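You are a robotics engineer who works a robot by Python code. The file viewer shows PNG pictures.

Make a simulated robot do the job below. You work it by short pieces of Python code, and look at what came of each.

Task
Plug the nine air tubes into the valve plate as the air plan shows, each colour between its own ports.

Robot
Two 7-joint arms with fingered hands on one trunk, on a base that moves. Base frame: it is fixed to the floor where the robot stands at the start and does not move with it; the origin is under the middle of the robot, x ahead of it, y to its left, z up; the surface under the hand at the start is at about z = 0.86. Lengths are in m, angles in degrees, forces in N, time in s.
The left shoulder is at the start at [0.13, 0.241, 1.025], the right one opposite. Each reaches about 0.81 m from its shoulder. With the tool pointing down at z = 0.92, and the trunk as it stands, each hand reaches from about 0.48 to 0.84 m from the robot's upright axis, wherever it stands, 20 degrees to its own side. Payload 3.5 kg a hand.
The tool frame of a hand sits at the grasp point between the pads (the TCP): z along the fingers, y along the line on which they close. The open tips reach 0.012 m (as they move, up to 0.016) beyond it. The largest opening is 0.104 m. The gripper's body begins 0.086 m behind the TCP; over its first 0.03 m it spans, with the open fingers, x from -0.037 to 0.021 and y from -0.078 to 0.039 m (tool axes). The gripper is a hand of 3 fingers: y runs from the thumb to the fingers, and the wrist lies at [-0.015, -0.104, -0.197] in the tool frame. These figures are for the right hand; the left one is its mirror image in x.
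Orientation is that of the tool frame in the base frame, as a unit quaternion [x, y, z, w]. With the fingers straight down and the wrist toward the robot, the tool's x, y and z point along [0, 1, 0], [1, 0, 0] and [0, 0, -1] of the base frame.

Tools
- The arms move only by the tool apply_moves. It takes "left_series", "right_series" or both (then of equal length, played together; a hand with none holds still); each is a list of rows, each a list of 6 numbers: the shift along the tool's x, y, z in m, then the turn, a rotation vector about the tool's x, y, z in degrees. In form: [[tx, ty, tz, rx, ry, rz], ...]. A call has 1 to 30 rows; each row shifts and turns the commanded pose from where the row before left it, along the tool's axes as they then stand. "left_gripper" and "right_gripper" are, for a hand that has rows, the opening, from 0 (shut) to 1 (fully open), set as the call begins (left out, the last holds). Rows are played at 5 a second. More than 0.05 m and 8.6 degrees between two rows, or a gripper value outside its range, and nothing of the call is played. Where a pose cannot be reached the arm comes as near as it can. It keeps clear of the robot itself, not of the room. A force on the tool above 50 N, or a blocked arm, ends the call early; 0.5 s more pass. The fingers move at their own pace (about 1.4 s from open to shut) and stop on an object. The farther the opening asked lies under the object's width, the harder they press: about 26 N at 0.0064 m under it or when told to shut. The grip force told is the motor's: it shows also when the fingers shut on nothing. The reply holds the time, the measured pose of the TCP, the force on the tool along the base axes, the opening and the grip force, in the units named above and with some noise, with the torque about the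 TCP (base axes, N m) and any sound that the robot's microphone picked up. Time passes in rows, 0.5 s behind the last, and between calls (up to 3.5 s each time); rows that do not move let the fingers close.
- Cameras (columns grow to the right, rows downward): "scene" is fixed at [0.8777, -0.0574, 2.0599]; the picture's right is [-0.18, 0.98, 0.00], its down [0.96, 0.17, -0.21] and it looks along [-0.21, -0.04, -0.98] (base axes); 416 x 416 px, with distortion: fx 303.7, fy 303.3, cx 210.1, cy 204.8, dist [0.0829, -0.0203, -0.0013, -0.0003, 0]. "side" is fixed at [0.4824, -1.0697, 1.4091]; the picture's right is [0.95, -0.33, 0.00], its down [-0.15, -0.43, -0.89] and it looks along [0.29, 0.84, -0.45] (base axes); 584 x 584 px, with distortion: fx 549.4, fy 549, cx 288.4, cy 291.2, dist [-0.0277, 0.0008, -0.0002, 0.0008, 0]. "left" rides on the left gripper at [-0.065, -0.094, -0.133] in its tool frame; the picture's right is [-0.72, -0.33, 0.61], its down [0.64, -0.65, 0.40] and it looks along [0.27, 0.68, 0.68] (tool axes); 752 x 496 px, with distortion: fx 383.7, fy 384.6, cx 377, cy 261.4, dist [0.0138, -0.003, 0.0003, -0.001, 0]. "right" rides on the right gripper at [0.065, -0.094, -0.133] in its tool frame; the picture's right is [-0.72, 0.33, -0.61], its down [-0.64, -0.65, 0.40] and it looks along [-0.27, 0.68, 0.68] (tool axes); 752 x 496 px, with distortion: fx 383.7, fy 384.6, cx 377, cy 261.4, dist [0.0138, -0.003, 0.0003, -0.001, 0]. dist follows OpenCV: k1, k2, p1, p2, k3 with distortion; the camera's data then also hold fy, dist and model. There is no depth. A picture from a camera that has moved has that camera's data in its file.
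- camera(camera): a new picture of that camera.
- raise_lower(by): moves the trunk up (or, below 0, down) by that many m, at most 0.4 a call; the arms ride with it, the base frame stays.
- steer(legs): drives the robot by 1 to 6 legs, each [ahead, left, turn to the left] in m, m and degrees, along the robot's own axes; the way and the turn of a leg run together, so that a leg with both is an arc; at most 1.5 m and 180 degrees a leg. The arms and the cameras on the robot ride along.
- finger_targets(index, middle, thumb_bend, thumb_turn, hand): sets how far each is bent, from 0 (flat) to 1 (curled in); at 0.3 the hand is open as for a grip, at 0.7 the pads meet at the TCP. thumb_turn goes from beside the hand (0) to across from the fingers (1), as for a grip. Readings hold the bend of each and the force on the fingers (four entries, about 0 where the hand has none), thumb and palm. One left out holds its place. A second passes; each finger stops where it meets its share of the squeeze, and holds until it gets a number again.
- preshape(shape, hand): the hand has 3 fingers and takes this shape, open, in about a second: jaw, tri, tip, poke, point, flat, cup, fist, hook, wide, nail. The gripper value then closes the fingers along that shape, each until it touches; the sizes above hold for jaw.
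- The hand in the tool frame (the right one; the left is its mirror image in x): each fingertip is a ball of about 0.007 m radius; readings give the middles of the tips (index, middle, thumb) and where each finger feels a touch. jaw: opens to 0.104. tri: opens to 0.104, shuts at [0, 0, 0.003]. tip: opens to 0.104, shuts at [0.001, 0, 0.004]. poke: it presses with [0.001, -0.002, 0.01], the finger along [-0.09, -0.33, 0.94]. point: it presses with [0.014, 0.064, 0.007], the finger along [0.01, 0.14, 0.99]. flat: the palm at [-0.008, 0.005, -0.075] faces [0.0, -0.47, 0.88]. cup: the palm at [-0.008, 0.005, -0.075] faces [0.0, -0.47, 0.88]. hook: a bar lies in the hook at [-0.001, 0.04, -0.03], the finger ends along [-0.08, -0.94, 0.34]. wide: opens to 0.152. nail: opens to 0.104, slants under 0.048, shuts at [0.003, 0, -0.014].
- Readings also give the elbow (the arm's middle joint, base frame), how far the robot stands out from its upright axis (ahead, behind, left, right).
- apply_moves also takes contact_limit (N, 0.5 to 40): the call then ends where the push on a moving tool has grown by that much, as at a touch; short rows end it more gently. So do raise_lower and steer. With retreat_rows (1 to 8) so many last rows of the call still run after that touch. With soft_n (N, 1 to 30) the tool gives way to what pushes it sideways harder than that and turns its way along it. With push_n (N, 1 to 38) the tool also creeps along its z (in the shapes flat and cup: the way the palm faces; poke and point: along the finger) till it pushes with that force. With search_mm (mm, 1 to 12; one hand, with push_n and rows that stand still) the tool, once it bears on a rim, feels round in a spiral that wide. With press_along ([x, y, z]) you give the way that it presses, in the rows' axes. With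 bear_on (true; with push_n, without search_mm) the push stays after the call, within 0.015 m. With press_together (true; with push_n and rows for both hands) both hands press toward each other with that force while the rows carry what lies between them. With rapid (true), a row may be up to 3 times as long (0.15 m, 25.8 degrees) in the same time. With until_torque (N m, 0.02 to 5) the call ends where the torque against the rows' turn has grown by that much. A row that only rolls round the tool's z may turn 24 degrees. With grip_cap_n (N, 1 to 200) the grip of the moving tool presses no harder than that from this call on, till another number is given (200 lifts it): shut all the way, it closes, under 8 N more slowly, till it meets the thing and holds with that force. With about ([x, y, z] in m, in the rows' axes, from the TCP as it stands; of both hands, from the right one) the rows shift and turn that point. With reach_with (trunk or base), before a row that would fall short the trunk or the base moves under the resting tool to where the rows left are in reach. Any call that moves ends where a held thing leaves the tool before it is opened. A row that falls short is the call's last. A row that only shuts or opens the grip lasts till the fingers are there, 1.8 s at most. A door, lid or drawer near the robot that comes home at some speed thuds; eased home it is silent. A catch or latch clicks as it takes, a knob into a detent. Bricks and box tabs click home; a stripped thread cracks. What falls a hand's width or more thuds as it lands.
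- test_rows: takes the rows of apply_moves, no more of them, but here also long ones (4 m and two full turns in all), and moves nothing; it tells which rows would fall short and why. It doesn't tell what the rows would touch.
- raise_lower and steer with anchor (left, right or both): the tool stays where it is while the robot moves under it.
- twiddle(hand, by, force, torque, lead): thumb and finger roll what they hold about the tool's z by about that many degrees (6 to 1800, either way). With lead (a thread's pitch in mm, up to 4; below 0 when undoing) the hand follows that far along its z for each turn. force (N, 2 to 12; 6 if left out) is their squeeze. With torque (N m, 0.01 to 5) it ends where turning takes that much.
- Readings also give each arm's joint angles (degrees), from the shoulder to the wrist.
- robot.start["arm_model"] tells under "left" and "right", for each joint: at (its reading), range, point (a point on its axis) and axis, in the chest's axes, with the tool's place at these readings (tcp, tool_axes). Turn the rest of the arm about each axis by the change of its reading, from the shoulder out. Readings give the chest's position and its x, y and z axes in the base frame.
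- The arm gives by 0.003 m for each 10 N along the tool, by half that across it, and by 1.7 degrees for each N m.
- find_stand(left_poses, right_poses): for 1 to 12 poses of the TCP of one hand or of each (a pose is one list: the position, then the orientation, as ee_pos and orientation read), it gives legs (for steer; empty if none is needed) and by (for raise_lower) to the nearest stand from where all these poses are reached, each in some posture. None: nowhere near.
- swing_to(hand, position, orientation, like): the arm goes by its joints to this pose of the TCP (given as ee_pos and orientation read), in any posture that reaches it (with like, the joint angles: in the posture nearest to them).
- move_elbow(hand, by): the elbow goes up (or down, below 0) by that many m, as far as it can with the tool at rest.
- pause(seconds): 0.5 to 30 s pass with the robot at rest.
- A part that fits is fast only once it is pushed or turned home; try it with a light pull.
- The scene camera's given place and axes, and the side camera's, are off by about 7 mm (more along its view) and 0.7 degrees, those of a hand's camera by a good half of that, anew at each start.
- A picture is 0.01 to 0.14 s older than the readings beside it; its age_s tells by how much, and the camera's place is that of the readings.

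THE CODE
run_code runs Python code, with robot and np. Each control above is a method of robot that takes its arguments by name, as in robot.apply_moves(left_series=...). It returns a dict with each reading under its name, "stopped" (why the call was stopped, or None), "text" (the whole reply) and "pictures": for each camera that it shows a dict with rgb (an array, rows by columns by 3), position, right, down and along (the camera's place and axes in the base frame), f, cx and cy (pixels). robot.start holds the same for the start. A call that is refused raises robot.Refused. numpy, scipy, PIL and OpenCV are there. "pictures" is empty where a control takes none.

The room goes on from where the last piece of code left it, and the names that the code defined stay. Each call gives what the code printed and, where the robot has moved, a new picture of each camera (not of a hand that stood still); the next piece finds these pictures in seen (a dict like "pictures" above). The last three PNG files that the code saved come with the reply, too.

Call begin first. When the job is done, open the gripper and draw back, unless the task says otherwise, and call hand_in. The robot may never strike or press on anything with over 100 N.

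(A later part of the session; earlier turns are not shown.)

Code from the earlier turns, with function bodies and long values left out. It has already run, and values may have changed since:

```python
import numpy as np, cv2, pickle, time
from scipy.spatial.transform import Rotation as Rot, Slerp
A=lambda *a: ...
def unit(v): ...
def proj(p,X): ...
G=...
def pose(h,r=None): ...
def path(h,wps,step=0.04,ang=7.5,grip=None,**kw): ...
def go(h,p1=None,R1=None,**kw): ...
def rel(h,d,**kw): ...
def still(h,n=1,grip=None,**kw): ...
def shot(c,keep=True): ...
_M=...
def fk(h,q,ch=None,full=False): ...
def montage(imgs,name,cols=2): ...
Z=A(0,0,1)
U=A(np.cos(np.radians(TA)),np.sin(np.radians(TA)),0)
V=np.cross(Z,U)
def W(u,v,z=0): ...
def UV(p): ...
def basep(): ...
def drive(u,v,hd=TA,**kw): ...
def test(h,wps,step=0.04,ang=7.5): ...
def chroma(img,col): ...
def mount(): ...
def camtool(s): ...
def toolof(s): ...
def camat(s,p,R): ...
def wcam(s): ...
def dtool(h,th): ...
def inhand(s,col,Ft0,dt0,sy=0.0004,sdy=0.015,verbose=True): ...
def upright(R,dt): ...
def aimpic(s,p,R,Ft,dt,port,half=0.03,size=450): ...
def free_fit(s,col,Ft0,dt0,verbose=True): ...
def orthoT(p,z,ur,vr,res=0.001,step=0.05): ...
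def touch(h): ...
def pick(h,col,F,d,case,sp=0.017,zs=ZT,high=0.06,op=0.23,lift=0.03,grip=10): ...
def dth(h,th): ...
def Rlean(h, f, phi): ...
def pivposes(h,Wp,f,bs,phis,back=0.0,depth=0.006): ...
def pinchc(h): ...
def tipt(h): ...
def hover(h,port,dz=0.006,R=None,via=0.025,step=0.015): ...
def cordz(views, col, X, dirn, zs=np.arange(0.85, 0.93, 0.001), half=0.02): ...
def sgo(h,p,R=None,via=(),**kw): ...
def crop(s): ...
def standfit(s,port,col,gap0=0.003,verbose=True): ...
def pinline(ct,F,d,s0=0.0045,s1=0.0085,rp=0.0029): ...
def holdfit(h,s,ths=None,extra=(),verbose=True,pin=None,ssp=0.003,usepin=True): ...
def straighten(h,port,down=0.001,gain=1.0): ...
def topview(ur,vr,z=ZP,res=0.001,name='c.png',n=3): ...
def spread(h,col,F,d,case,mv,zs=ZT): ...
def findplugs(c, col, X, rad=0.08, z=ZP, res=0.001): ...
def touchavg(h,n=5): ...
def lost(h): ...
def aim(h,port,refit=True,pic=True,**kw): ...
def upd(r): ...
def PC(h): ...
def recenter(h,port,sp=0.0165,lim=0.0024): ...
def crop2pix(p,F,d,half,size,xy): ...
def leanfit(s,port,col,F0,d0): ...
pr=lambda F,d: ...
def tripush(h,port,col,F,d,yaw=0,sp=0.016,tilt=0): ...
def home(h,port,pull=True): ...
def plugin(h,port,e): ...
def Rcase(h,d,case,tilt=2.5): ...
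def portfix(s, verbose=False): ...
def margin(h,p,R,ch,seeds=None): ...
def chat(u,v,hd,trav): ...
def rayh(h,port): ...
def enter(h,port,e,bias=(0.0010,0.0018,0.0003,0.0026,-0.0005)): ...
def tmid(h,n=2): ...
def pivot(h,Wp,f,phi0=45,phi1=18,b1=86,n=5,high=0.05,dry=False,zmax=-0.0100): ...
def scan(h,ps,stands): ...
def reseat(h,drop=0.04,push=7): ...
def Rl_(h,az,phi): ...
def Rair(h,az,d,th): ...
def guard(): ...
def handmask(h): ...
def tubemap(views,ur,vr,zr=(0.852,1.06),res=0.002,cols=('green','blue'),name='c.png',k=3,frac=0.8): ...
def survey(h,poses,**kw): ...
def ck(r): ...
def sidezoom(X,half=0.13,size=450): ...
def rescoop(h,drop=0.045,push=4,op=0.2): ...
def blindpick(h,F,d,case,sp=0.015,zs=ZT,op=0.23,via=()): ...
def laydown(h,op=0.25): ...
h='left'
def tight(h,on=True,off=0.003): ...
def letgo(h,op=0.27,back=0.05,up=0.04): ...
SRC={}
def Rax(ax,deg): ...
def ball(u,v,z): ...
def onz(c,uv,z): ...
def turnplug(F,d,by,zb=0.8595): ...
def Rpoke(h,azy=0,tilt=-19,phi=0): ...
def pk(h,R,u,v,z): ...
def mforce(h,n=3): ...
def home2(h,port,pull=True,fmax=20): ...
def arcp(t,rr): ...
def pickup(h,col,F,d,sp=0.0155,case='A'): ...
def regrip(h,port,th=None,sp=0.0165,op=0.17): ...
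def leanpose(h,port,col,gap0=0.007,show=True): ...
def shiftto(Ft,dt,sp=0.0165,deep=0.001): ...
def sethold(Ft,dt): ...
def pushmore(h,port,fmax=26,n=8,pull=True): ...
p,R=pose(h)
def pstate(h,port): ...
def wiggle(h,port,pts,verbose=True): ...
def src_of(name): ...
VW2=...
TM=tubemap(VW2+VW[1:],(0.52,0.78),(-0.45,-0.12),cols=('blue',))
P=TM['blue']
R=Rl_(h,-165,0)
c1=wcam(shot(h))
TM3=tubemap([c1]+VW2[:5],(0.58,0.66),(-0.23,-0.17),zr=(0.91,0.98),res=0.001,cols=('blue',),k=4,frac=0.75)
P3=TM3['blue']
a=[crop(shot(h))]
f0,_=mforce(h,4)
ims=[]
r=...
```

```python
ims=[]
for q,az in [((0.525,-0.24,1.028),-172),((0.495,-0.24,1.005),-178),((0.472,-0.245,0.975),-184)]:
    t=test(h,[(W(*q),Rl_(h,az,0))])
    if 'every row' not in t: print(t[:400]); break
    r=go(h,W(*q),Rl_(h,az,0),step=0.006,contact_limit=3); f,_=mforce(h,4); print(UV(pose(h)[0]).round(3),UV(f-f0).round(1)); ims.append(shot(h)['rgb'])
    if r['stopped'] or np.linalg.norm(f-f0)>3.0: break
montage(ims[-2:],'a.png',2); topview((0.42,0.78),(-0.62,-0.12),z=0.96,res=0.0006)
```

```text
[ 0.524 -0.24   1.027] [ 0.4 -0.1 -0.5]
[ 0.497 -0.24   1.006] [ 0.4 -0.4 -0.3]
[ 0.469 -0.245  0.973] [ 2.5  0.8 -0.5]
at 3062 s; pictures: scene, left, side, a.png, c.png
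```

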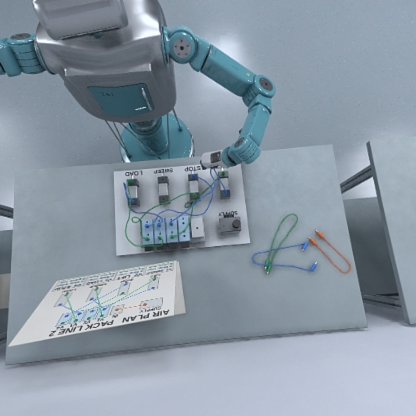

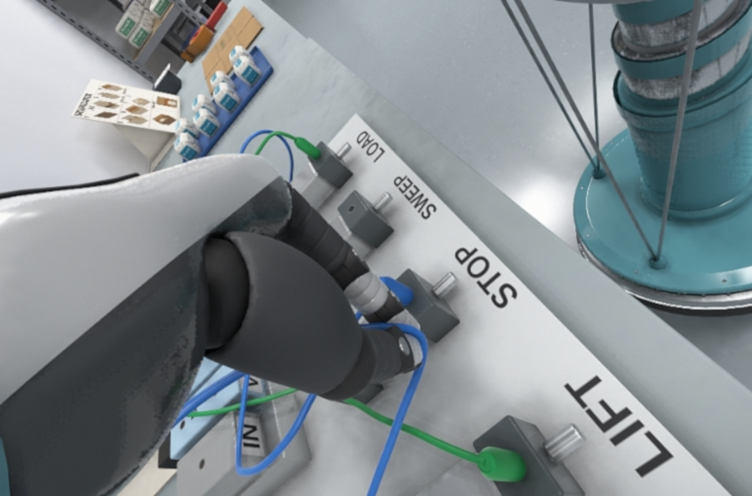

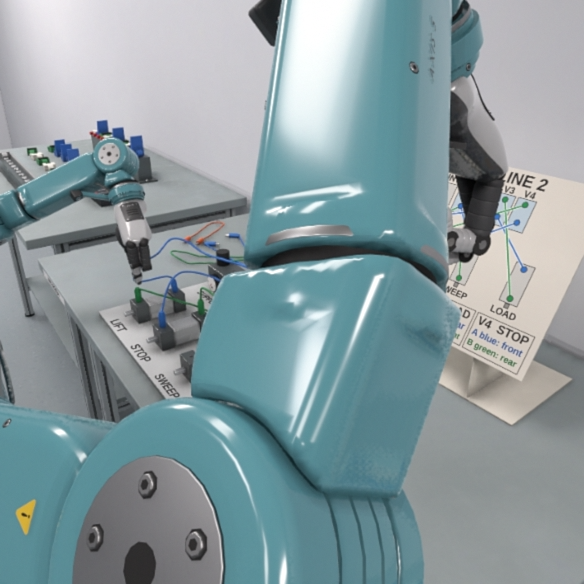

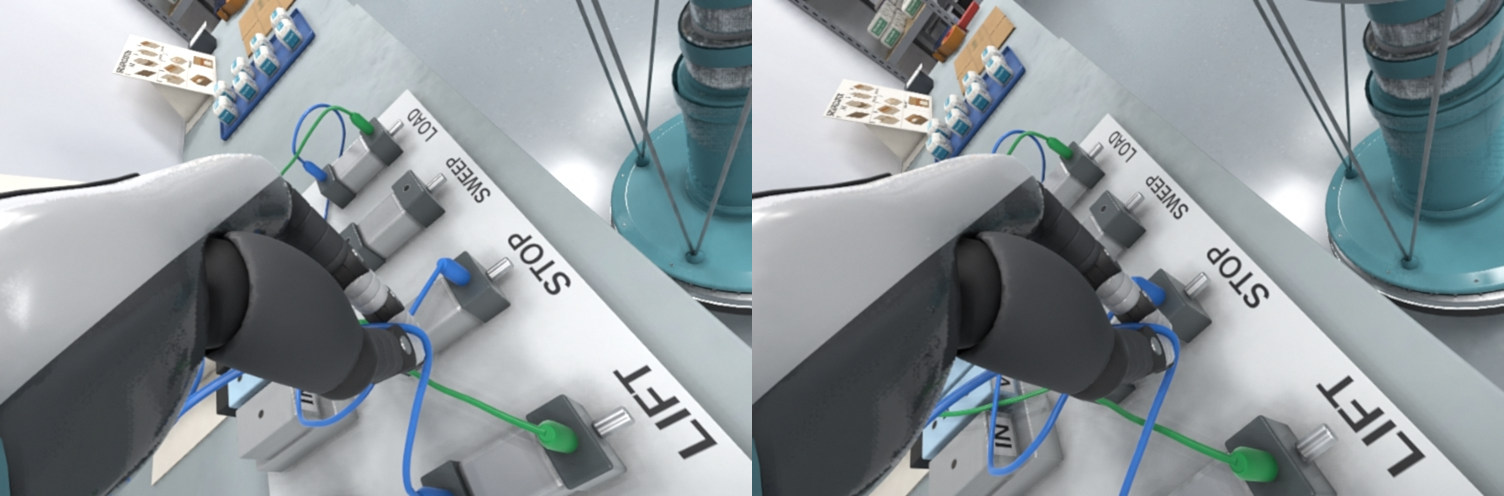

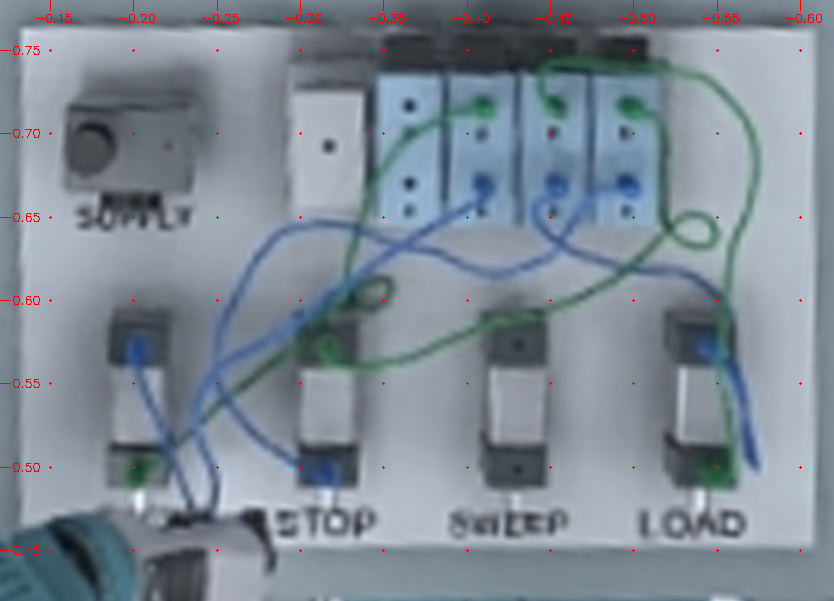

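```python
go(h,W(0.478,-0.255,0.965),Rl_(h,-184,0),step=0.005); still(h,4,grip=0.3); a=[shot(h)['rgb']]
rel(h,U*0.012-V*0.006,step=0.005); a.append(shot(h)['rgb'])
r=rel(h,U*0.01+Z*0.03,step=0.004,contact_limit=2); a.append(shot(h)['rgb']); print(mforce(h))
if not r['stopped']: r=rel(h,Z*0.03,step=0.005,contact_limit=2); a.append(shot(h)['rgb']); print(mforce(h))
montage(a,'a.png',2); topview((0.42,0.78),(-0.62,-0.12),z=0.95,res=0.0006)
```

```text
(array([ 0.15, -0.06,  0.17]), False)
(array([ 0.14, -0.03,  0.05]), False)
at 3071 s; pictures: scene, left, side, a.png, c.png
```

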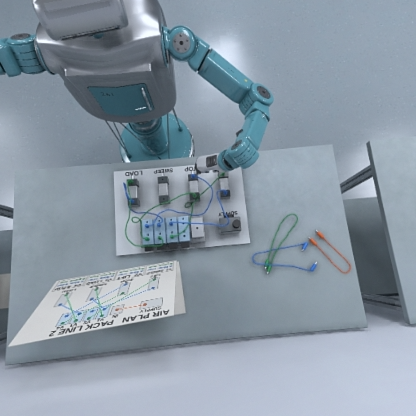

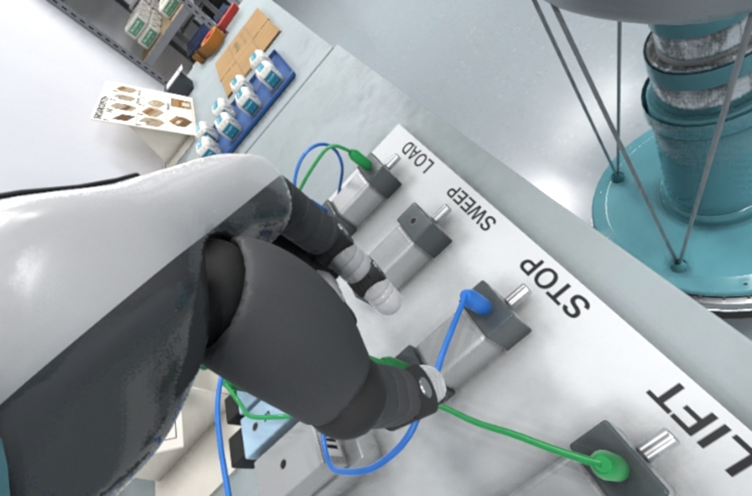

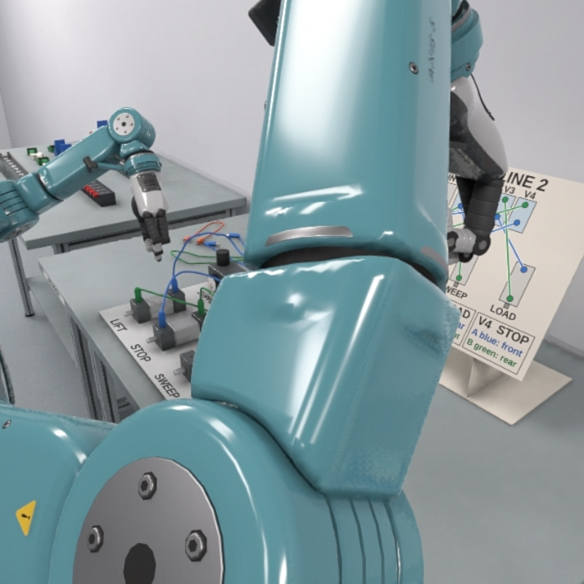

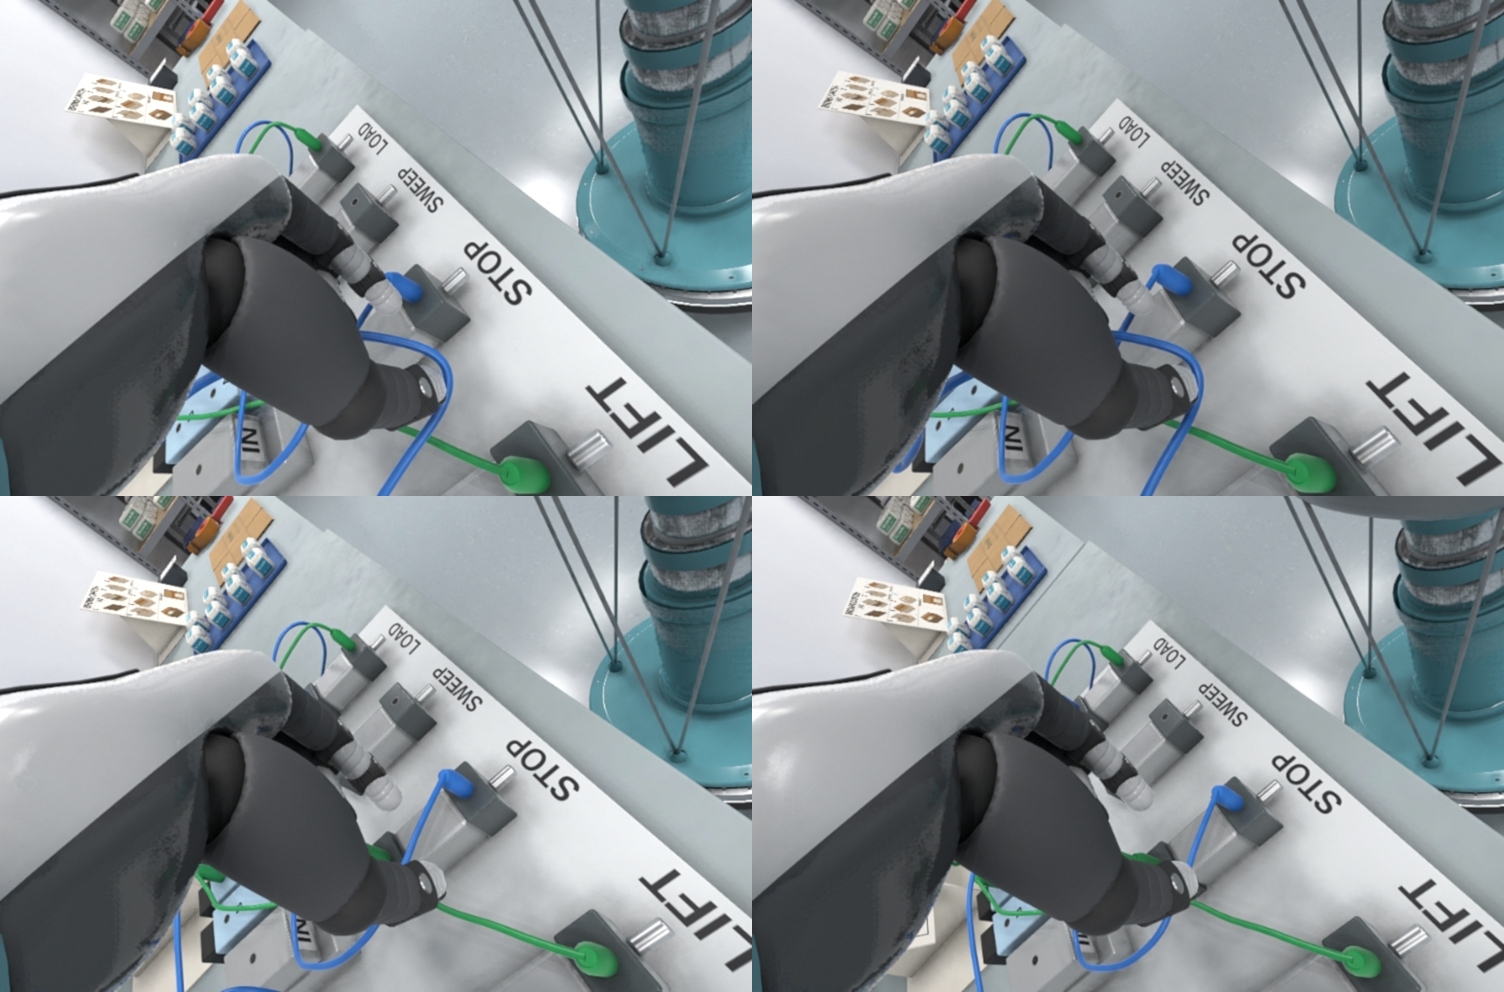

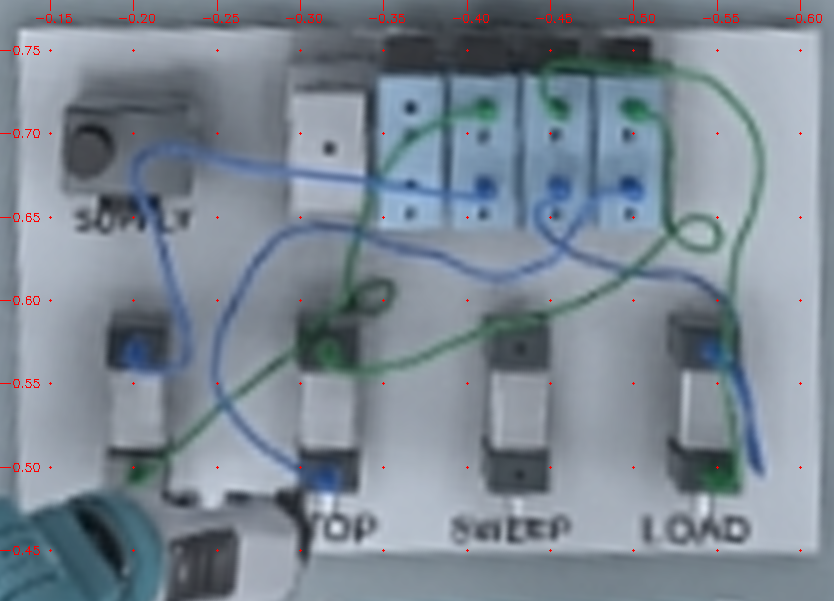

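```python
sgo(h,W(0.47,-0.22,1.12),Rl_(h,-150,0),step=0.02)
VW3=survey(h,[(0.50,-0.14,1.13,-125,-20),(0.56,-0.05,1.12,-125,-25),(0.48,-0.28,1.14,-85,-25),(0.50,-0.42,1.14,-60,-25),(0.62,-0.02,1.12,-155,-25)])
p=topview((0.42,0.78),(-0.62,-0.12),z=1.0,res=0.0006,name='b.png')
TM=tubemap(VW3+[p],(0.50,0.76),(-0.45,-0.14),zr=(0.9,1.12),cols=('blue',),k=4,frac=0.75)
P=TM['blue']
for v0 in (-0.39,-0.36,-0.33,-0.30,-0.27,-0.24,-0.22):
    q=P[(abs(P[:,1]-v0)<0.0011)&(P[:,0]>0.652)]
    if len(q): print(v0,np.median(q,0).round(4),q.std(0).round(4),len(q))
montage([c['rgb'] for c in VW3[:4]],'a.png',2)
```

```text
left hand would fall short: row 3 (row 3: the arm is stretched; short by 0.005 m and 0.0 degrees; no clear posture reaches the last pose from here; it does with the base 0.1 m ahead and 0.0 to the left; it does with the tool turned by [7.0, -13.0, 4.0] degrees about the base axes; with reach_with the robot looks for a place from which the rows are in reach)
left fingertips at the last pose, as now bent (base frame): [[0.573, 0.094, 1.117], [0.559, 0.13, 1.16], [0.53, 0.109, 1.118]]
Traceback (most recent call last):
  File "code307", line 2, in <module>
    VW3=survey(h,[(0.50,-0.14,1.13,-125,-20),(0.56,-0.05,1.12,-125,-25),(0.48,-0.28,1.14,-85,-25),(0.50,-0.42,1.14,-60,-25),(0.62,-0.02,1.12,-155,-25)])
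  File "code150", line 8, in survey
    sgo(h,W(u,v,z),Rl_(h,az,ph),step=0.03); still(h,1); VW.append(wcam(shot(h)))
    ~~~^^^^^^^^^^^^^^^^^^^^^^^^^^^^^^^^^^^
RuntimeError: reach
at 3074 s; pictures: scene, left, side
```

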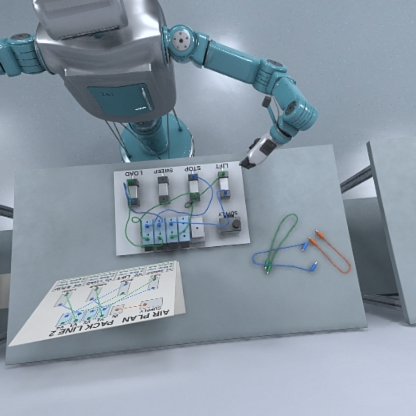

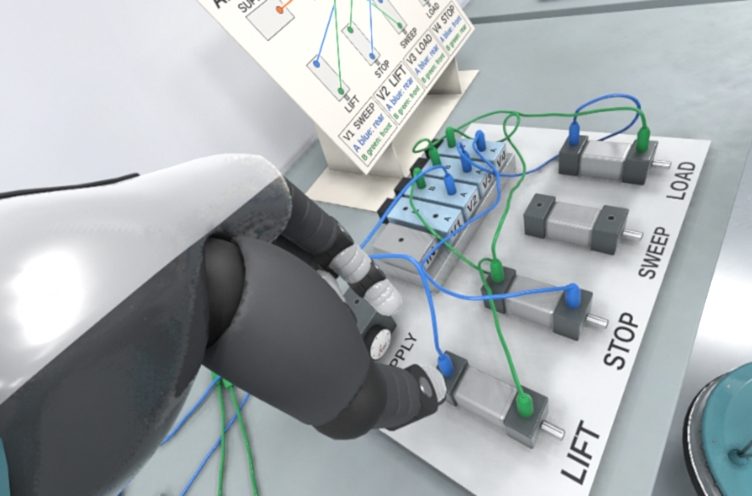

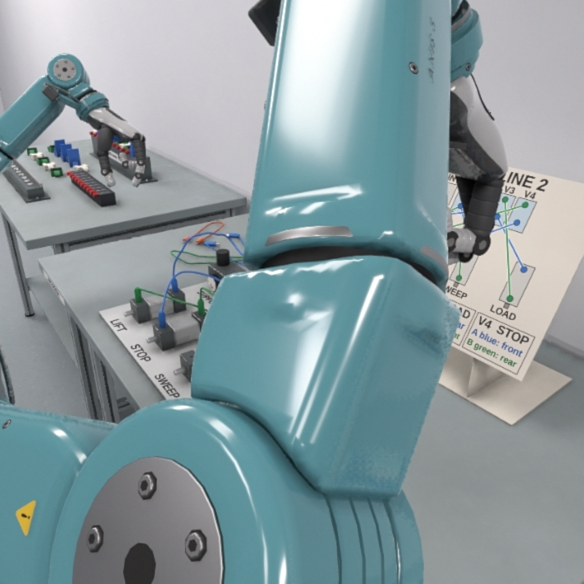

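```python
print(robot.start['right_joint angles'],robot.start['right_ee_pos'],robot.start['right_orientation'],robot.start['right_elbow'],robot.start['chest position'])
print(G['st']['right_joint angles'],UV(A(G['st']['right_ee_pos'])),UV(A(G['st']['right_elbow'])),UV(A(G['st']['chest position'])))
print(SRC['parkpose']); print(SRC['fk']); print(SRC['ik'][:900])
src='''
def survey2(h,poses):
    VW=[]
    for u,v,z,az,ph in poses:
        wp=[(W(u,v,z),Rl_(h,az,ph))]
        if 'every row' not in test(h,wp): print('skip',(u,v,z,az,ph)); continue
        path(h,wp,step=0.03); still(h,1); VW.append(wcam(shot(h)))
    return VW
'''
exec(src); open('lib35.py','w').write(src)
```

```text
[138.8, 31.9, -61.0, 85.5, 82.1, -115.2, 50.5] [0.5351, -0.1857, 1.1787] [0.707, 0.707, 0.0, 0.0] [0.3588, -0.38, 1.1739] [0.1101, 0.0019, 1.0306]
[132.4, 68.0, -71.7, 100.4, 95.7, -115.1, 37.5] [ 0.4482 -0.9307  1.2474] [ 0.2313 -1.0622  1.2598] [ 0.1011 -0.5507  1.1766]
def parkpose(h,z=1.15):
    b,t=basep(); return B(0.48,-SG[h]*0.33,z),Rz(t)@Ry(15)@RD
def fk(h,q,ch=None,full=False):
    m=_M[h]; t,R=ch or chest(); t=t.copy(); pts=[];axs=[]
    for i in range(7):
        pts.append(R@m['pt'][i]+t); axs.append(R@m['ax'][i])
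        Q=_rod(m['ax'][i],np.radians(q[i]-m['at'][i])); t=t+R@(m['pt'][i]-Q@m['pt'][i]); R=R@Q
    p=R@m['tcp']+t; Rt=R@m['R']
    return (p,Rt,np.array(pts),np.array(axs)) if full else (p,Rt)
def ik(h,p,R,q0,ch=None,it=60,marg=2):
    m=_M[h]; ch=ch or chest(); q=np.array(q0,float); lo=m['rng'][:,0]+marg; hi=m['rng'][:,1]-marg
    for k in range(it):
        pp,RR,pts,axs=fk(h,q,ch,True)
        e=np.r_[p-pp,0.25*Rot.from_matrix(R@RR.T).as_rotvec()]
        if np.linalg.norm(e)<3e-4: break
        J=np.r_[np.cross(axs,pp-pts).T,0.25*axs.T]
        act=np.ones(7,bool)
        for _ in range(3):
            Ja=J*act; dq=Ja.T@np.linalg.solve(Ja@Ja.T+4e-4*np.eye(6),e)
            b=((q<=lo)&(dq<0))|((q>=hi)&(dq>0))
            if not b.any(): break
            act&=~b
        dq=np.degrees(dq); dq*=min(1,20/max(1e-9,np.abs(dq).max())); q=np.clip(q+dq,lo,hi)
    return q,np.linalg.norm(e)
at 3074 s; pictures: none, as the robot has not moved
```

```python
print(_M['right']['rng'])
b,t=basep()
for q in ([10,12,0,120,0,0,0],[20,15,0,125,0,0,0],[10,15,-15,125,30,-20,0],[0,15,0,130,0,0,0],[30,15,-10,125,60,-20,0]):
    p,R,pts,axs=fk('right',q,full=True); print(q,'tcp',UV(p-b).round(2),'z',UV(R[:,2]).round(2),'elbow',UV(pts[3]-b).round(2),'wrist',UV(pts[5]-b).round(2))
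```

```text
[[ -66.  170.]
 [ -23.  147.]
 [-147.  147.]
 [   2.  144.]
 [-164.  164.]
 [-115.  115.]
 [-172.  172.]]
[10, 12, 0, 120, 0, 0, 0] tcp [ 0.57 -0.25  1.08] z [ 0.99 -0.02 -0.1 ] elbow [ 0.11 -0.3   0.88] wrist [ 0.37 -0.28  1.  ]
[20, 15, 0, 125, 0, 0, 0] tcp [ 0.56 -0.24  1.2 ] z [ 0.99 -0.01  0.16] elbow [ 0.16 -0.32  0.89] wrist [ 0.38 -0.28  1.07]
[10, 15, -15, 125, 30, -20, 0] tcp [ 0.53 -0.09  1.01] z [ 0.73  0.54 -0.42] elbow [ 0.11 -0.31  0.88] wrist [ 0.35 -0.21  1.  ]
[0, 15, 0, 130, 0, 0, 0] tcp [ 0.52 -0.23  1.07] z [ 0.99  0.02 -0.1 ] elbow [ 0.06 -0.32  0.88] wrist [ 0.31 -0.28  1.  ]
[30, 15, -10, 125, 60, -20, 0] tcp [ 0.53 -0.09  1.21] z [ 0.6   0.8  -0.03] elbow [ 0.21 -0.31  0.91] wrist [ 0.39 -0.24  1.11]
at 3074 s; pictures: none, as the robot has not moved
```

```python
best=None
for q in ([5,20,0,140,0,40,0],[5,20,0,140,0,-40,0],[5,20,20,140,0,0,0],[10,20,10,140,0,25,0]):
    p,R,pts,axs=fk('right',q,full=True); print(q,'tcp',UV(p-b).round(2),'z',UV(R[:,2]).round(2),'elbow',UV(pts[3]-b).round(2),'wrist',UV(pts[5]-b).round(2))
```

```text
[5, 20, 0, 140, 0, 40, 0] tcp [ 0.35 -0.19  1.26] z [0.65 0.28 0.71] elbow [ 0.09 -0.34  0.89] wrist [ 0.3  -0.28  1.06]
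[5, 20, 0, 140, 0, -40, 0] tcp [ 0.52 -0.26  1.04] z [ 0.86 -0.15 -0.48] elbow [ 0.09 -0.34  0.89] wrist [ 0.3  -0.28  1.06]
[5, 20, 20, 140, 0, 0, 0] tcp [ 0.46 -0.34  1.23] z [ 0.94 -0.23  0.26] elbow [ 0.09 -0.35  0.89] wrist [ 0.29 -0.35  1.09]
[10, 20, 10, 140, 0, 25, 0] tcp [ 0.39 -0.24  1.29] z [0.76 0.08 0.64] elbow [ 0.11 -0.35  0.89] wrist [ 0.31 -0.31  1.09]
at 3074 s; pictures: none, as the robot has not moved
```

```python
q=[10,22,15,140,0,30,0]; p,R=fk('right',q); print(UV(p-b).round(2))
r=upd(robot.swing_to(hand='right',position=[float(x) for x in p],orientation=[float(x) for x in Rot.from_matrix(R).as_quat()],like=q)); print(r['right_joint angles'],UV(A(r['right_elbow'])),r['stands out'])
drive(0.04,-0.38)
VW3=survey2(h,[(0.55,-0.05,1.12,-110,-25),(0.62,0.0,1.12,-135,-25),(0.70,0.0,1.10,-160,-25),(0.50,-0.12,1.14,-85,-25),(0.46,-0.22,1.15,-65,-25)])
p=topview((0.42,0.78),(-0.62,-0.12),z=1.0,res=0.0006,name='b.png')
TM=tubemap(VW3+[p],(0.50,0.76),(-0.45,-0.14),zr=(0.9,1.12),cols=('blue',),k=4,frac=0.75)
P=TM['blue']
for v0 in (-0.39,-0.36,-0.33,-0.30,-0.27,-0.24,-0.22):
    q=P[(abs(P[:,1]-v0)<0.0011)&(P[:,0]>0.652)]
    if len(q): print(v0,np.median(q,0).round(4),q.std(0).round(4),len(q))
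montage([c['rgb'] for c in VW3[:4]],'a.png',2)
```

```text
[ 0.37 -0.26  1.3 ]
Traceback (most recent call last):
  File "code311", line 2, in <module>
    r=upd(robot.swing_to(hand='right',position=[float(x) for x in p],orientation=[float(x) for x in Rot.from_matrix(R).as_quat()],like=q)); print(r['right_joint angles'],UV(A(r['right_elbow'])),r['stands out'])
          ~~~~~~~~~~~~~~^^^^^^^^^^^^^^^^^^^^^^^^^^^^^^^^^^^^^^^^^^^^^^^^^^^^^^^^^^^^^^^^^^^^^^^^^^^^^^^^^^^^^^^^^^^^^^^^^^^^^^^^^^^^^^^^^
Refused: it found no way there; nothing moved
at 3074 s; pictures: scene, side
```

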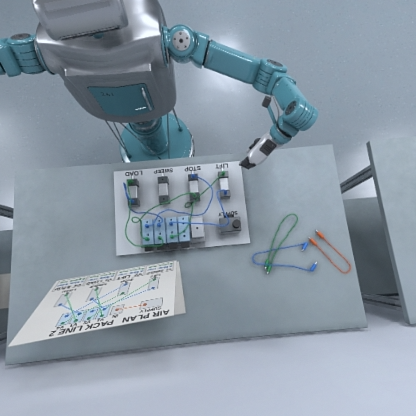

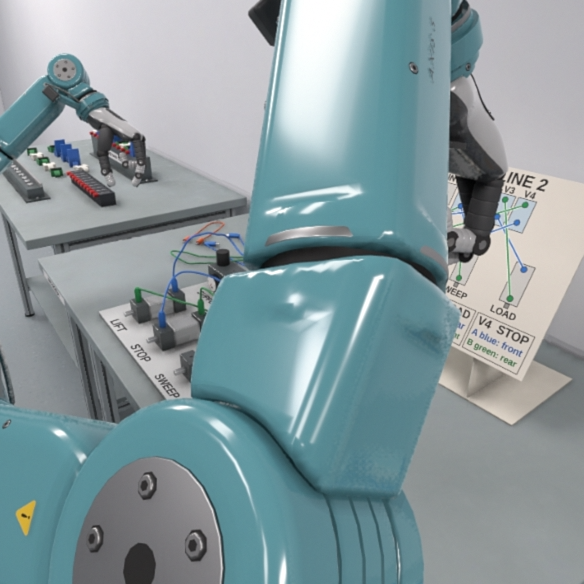

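```python
q0=A(G['st']['right_joint angles']); q1=A([10,22,15,140,0,30,0])
for s_ in np.linspace(0,1,7):
    q=q0+(q1-q0)*s_; p,R,pts,axs=fk('right',q,full=True); print(round(s_,2),'tcp',UV(p).round(2),'z',UV(R[:,2]).round(2),'elbow',UV(pts[3]).round(2),'wrist',UV(pts[5]).round(2))
```

```text
0.0 tcp [ 0.45 -0.93  1.25] z [-0.18  0.01 -0.98] elbow [ 0.23 -1.06  1.26] wrist [ 0.38 -0.94  1.46]
0.17 tcp [ 0.56 -0.84  1.24] z [ 0.21 -0.   -0.98] elbow [ 0.28 -1.04  1.23] wrist [ 0.42 -0.88  1.41]
0.33 tcp [ 0.61 -0.74  1.25] z [ 0.57  0.19 -0.8 ] elbow [ 0.32 -1.02  1.17] wrist [ 0.44 -0.84  1.35]
0.5 tcp [ 0.61 -0.69  1.29] z [ 0.79  0.44 -0.44] elbow [ 0.33 -0.99  1.09] wrist [ 0.44 -0.83  1.29]
0.67 tcp [ 0.57 -0.7   1.33] z [0.87 0.48 0.04] elbow [ 0.31 -0.97  1.01] wrist [ 0.43 -0.83  1.23]
0.83 tcp [ 0.51 -0.77  1.33] z [0.84 0.29 0.46] elbow [ 0.25 -0.94  0.94] wrist [ 0.4  -0.86  1.16]
1.0 tcp [ 0.42 -0.81  1.3 ] z [0.69 0.08 0.72] elbow [ 0.16 -0.91  0.9 ] wrist [ 0.35 -0.89  1.1 ]
at 3074 s; pictures: none, as the robot has not moved
```

```python
G['qR_old']=q0.tolist()
for s_ in (0.33,0.66,1.0):
    q=q0+(q1-q0)*s_; p,R=fk('right',q)
    try:
        r=upd(robot.swing_to(hand='right',position=[float(x) for x in p],orientation=[float(x) for x in Rot.from_matrix(R).as_quat()],like=[float(x) for x in q])); print(r['right_joint angles'],UV(A(r['right_elbow'])).round(2),r['stands out'])
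    except robot.Refused as e: print(s_,e); break
drive(0.04,-0.38)
VW3=survey2(h,[(0.55,-0.05,1.12,-110,-25),(0.62,0.0,1.12,-135,-25),(0.70,0.0,1.10,-160,-25),(0.50,-0.12,1.14,-85,-25),(0.46,-0.22,1.15,-65,-25)])
p=topview((0.42,0.78),(-0.62,-0.12),z=1.0,res=0.0006,name='b.png')
TM=tubemap(VW3+[p],(0.50,0.76),(-0.45,-0.14),zr=(0.9,1.12),cols=('blue',),k=4,frac=0.75)
P=TM['blue']
for v0 in (-0.39,-0.36,-0.33,-0.30,-0.27,-0.24,-0.22):
    q=P[(abs(P[:,1]-v0)<0.0011)&(P[:,0]>0.652)]
    if len(q): print(v0,np.median(q,0).round(4),q.std(0).round(4),len(q))
montage([c['rgb'] for c in VW3[:4]],'a.png',2)
```

```text
[133.6, 61.5, -96.1, 113.5, 72.3, -43.8, 36.7] [ 0.26 -1.04  1.27] [0.592, 0.24, 0.6, 0.558]
0.66 it found no way there; nothing moved
base [ 0.0424 -0.3844] 15.9
skip (0.62, 0.0, 1.12, -135, -25)
skip (0.7, 0.0, 1.1, -160, -25)
-0.39 [ 0.67  -0.39   0.978] [0.0035 0.     0.0032] 26
-0.36 [ 0.674 -0.36   0.986] [0.0039 0.     0.0039] 25
at 3083 s; pictures: scene, right, left, side, b.png, c.png, a.png
```

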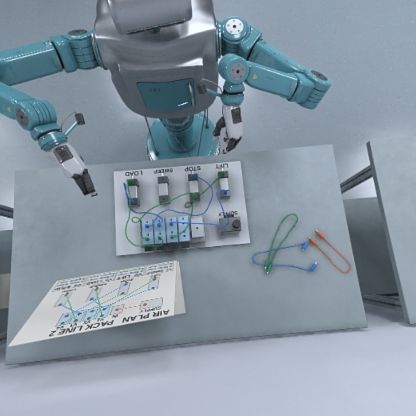

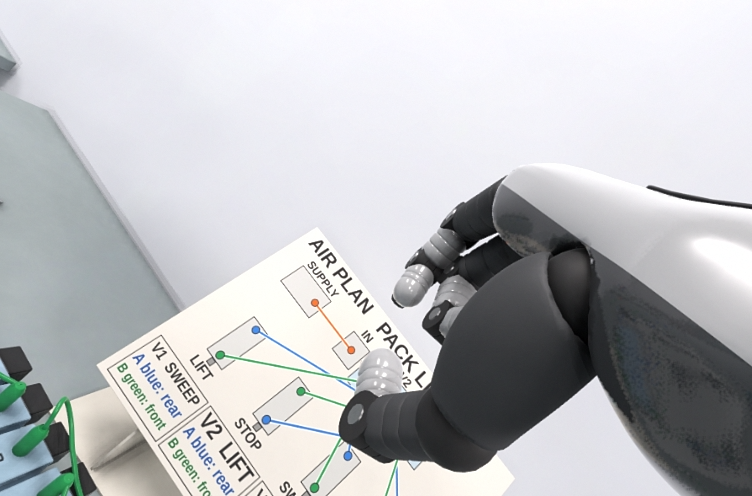

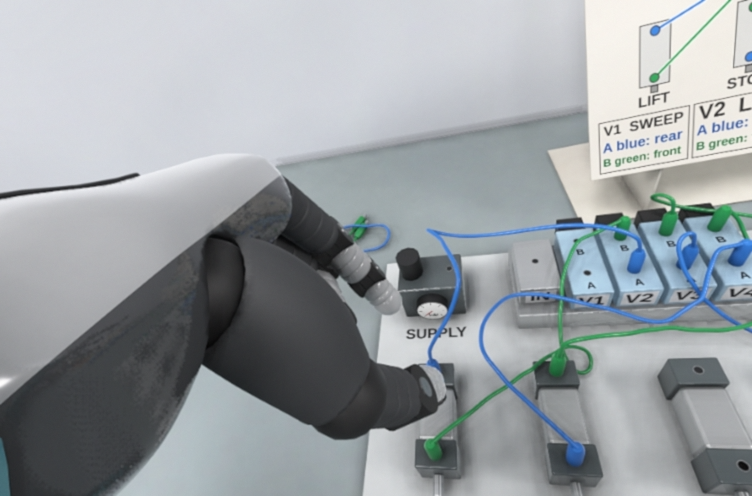

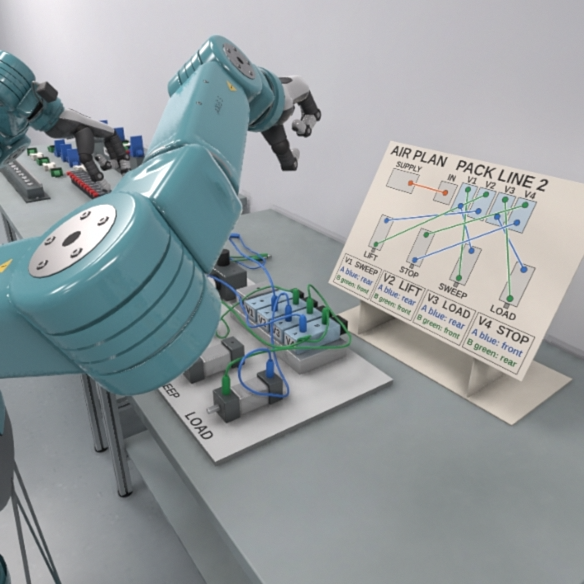

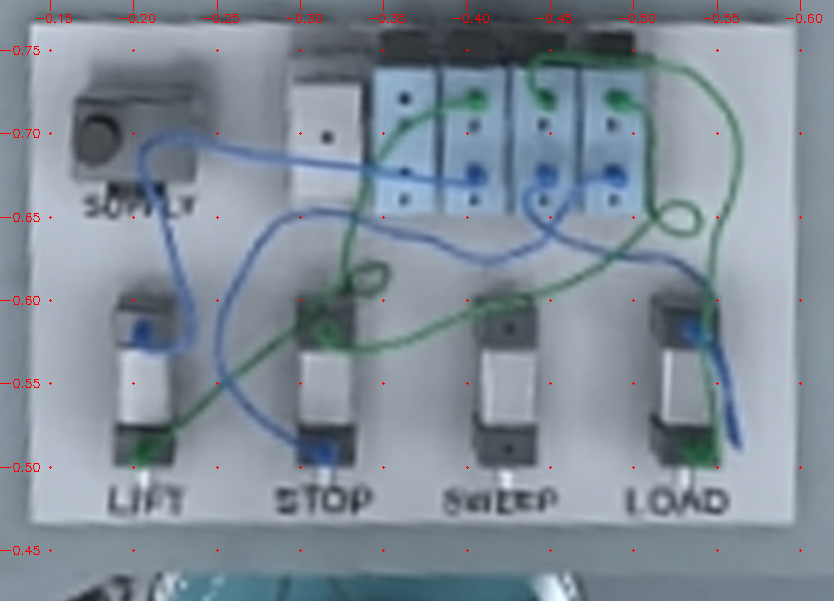

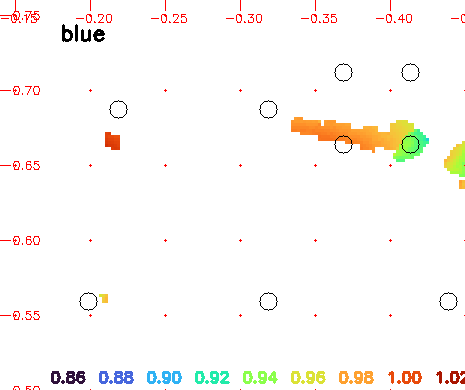

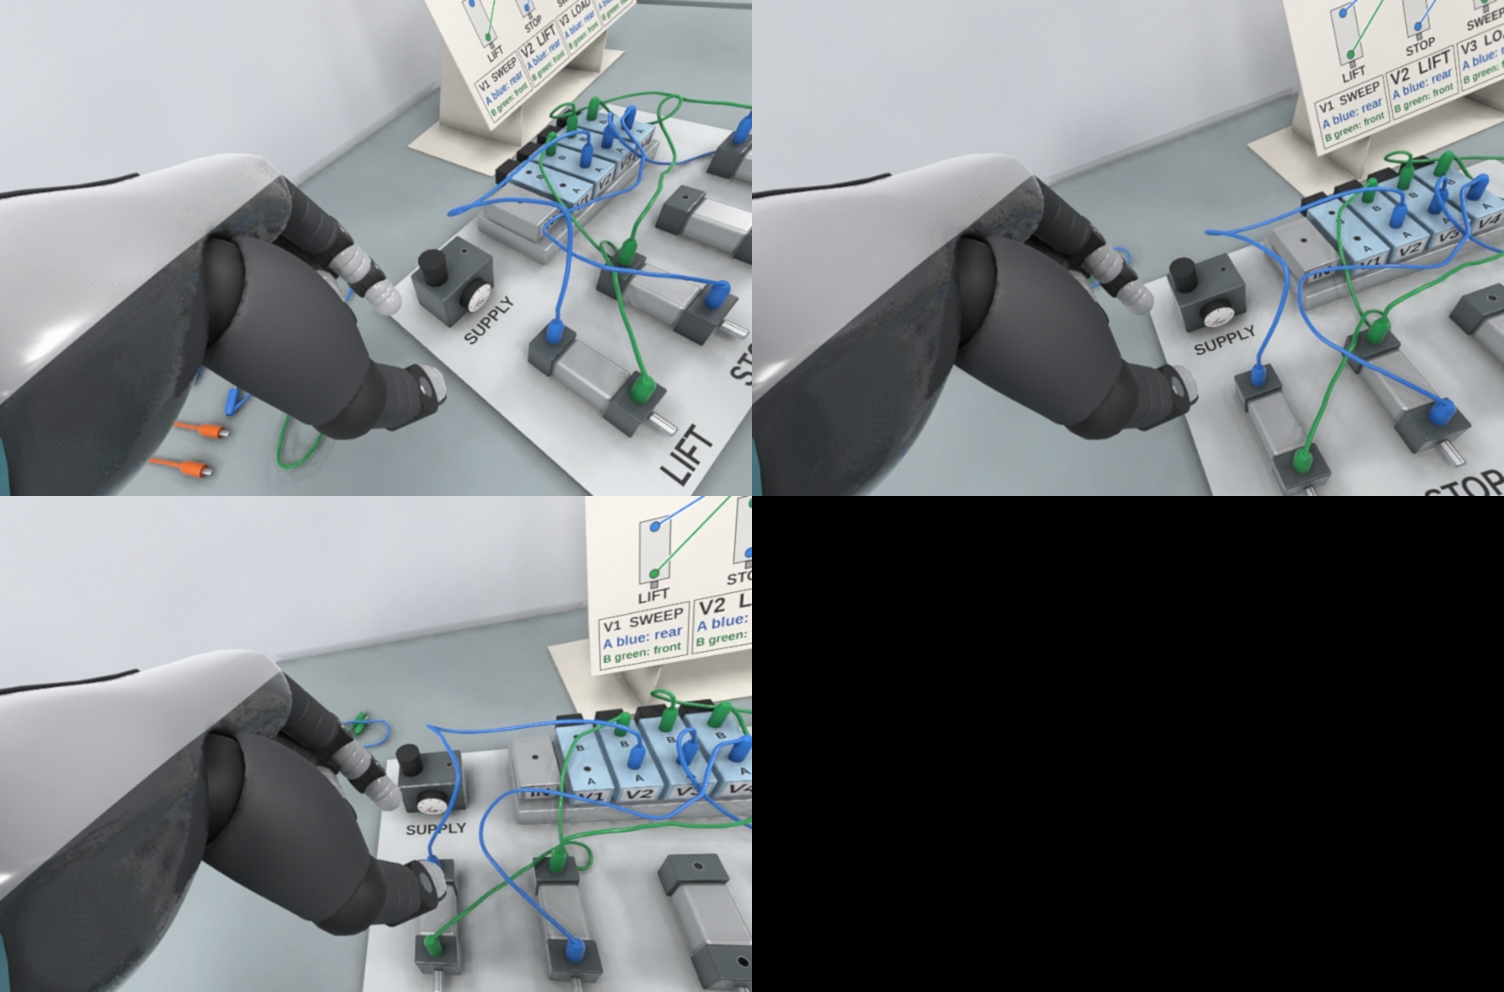

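```python
r=upd(robot.move_elbow(hand='right',by=-0.25)); print(r['right_joint angles'],UV(A(r['right_elbow'])).round(2))
def tubept(cams,col,X0,dirv,rad=0.02,thr=None):
    # point of a tube in the plane through X0 normal to dirv, by photo-consistency
    e1=unit(np.cross(dirv,Z)); e2=np.cross(e1,dirv); g=np.arange(-rad,rad+1e-9,0.0005); a,b=np.meshgrid(g,g); P=X0+a.reshape(-1,1)*e1+b.reshape(-1,1)*e2; S=np.zeros(len(P)); n=np.zeros(len(P))
    for c in cams:
        Hh,Ww=c['rgb'].shape[:2]; uv=proj(c,P); ui=np.round(uv).astype(int); ok=(ui[:,0]>=0)&(ui[:,0]<Ww)&(ui[:,1]>=0)&(ui[:,1]<Hh); ui[~ok]=0
        if c['cam'] in('left','right'): ok&=handmask(c['cam'])[ui[:,1],ui[:,0]]==0
        m=(chroma(c['rgb'],col)>(thr or (0.33 if col=='blue' else 0.15))).astype(np.uint8); D=cv2.distanceTransform(1-m,cv2.DIST_L2,3)-cv2.distanceTransform(m,cv2.DIST_L2,3)
        dist=np.linalg.norm(X0-c['position']); dm=D[ui[:,1],ui[:,0]]*dist/c['f']+0.002; S+=np.where(ok,np.minimum(np.maximum(dm,0),0.008)**2,0.004**2); n+=ok
    k=np.argmin(S); print('  tube at',UV(P[k]).round(4),'rms %.1f mm'%(1000*np.sqrt(S[k]/len(cams))),'views',n[k]); return P[k]
for v0 in (-0.30,-0.27,-0.25,-0.235): tubept(VW3+[p_ for p_ in [topview((0.42,0.78),(-0.62,-0.12),z=1.0,res=0.001,name='b.png')]],'blue',W(0.688,v0,0.995),V)
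```

```text
[74.3, 19.8, -4.7, 113.5, 43.4, -98.7, 2.7] [ 0.39 -0.72  1.08]
  tube at [ 0.6835 -0.3     0.9765] rms 4.0 mm views 4.0
  tube at [ 0.685 -0.27   0.975] rms 4.0 mm views 4.0
  tube at [ 0.6855 -0.25    0.975 ] rms 4.0 mm views 4.0
  tube at [ 0.689 -0.235  0.975] rms 4.0 mm views 4.0
at 3086 s; pictures: scene, side, b.png
```

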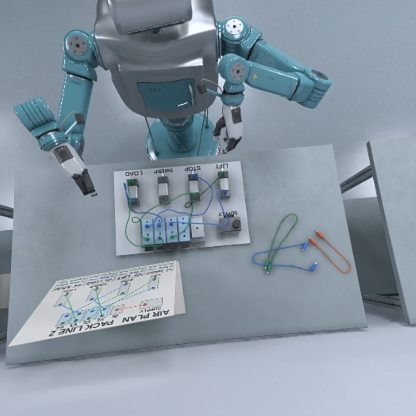

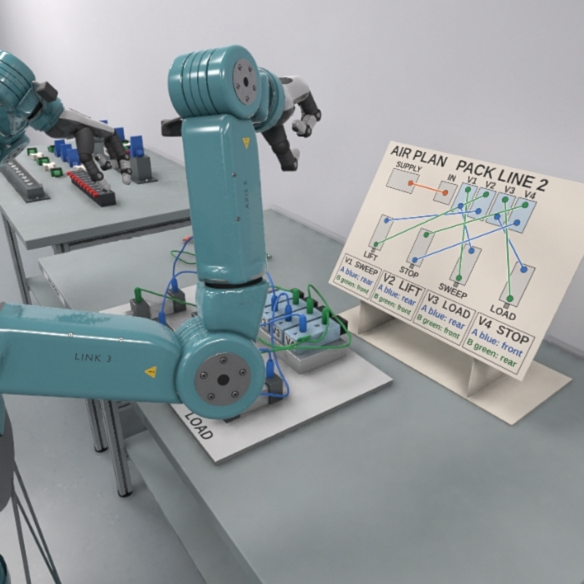

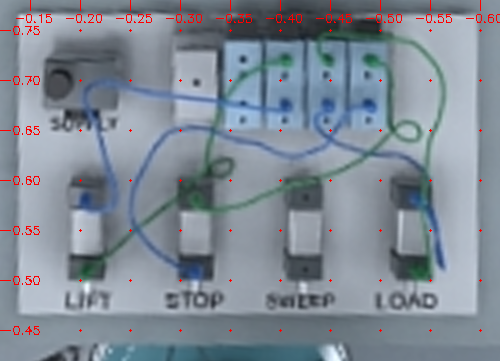

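```python
q0=A(G['st']['right_joint angles']); q1=A([10,22,15,138,0,25,0])
for s_ in np.linspace(0,1,5):
    q=q0+(q1-q0)*s_; p,R,pts,axs=fk('right',q,full=True); print(round(s_,2),'tcp',UV(p).round(2),'z',UV(R[:,2]).round(2),'elbow',UV(pts[3]).round(2),'wrist',UV(pts[5]).round(2))
for s_ in (0.25,0.5,0.75,1.0):
    q=q0+(q1-q0)*s_; p,R=fk('right',q)
    try:
        r=upd(robot.swing_to(hand='right',position=[float(x) for x in p],orientation=[float(x) for x in Rot.from_matrix(R).as_quat()],like=[float(x) for x in q])); print(r['right_joint angles'],UV(A(r['right_elbow'])).round(2),r['stands out'])
    except robot.Refused as e: print(s_,e); break
pt=topview((0.42,0.78),(-0.62,-0.12),z=1.0,res=0.001,name='b.png')
for v0 in (-0.30,-0.27,-0.25,-0.235): tubept(VW3+[pt],'blue',W(0.688,v0,0.985),V,rad=0.035,thr=0.22)
```

```text
0.0 tcp [ 0.61 -0.58  1.26] z [ 0.56  0.19 -0.81] elbow [ 0.39 -0.72  1.08] wrist [ 0.43 -0.67  1.36]
0.25 tcp [ 0.65 -0.61  1.27] z [ 0.84  0.22 -0.49] elbow [ 0.35 -0.73  1.01] wrist [ 0.44 -0.69  1.28]
0.5 tcp [ 0.63 -0.66  1.29] z [ 0.99  0.09 -0.1 ] elbow [ 0.3  -0.73  0.96] wrist [ 0.42 -0.7   1.2 ]
0.75 tcp [ 0.55 -0.68  1.3 ] z [ 0.95 -0.04  0.3 ] elbow [ 0.23 -0.74  0.92] wrist [ 0.39 -0.71  1.14]
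1.0 tcp [ 0.44 -0.66  1.29] z [0.77 0.03 0.64] elbow [ 0.15 -0.74  0.9 ] wrist [ 0.35 -0.72  1.1 ]
[-20.8, 122.5, 37.5, 119.1, -5.8, -33.1, 118.6] [ 0.23 -0.87  1.31] [0.618, 0.24, 0.528, 0.563]
0.5 it found no way there; nothing moved
  tube at [ 0.6815 -0.3     0.9785] rms 0.0 mm views 4.0
  tube at [ 0.6865 -0.27    0.972 ] rms 0.0 mm views 4.0
  tube at [ 0.692 -0.25   0.968] rms 0.0 mm views 4.0
  tube at [ 0.6965 -0.235   0.9655] rms 0.0 mm views 4.0
at 3091 s; pictures: scene, right, side, b.png
```

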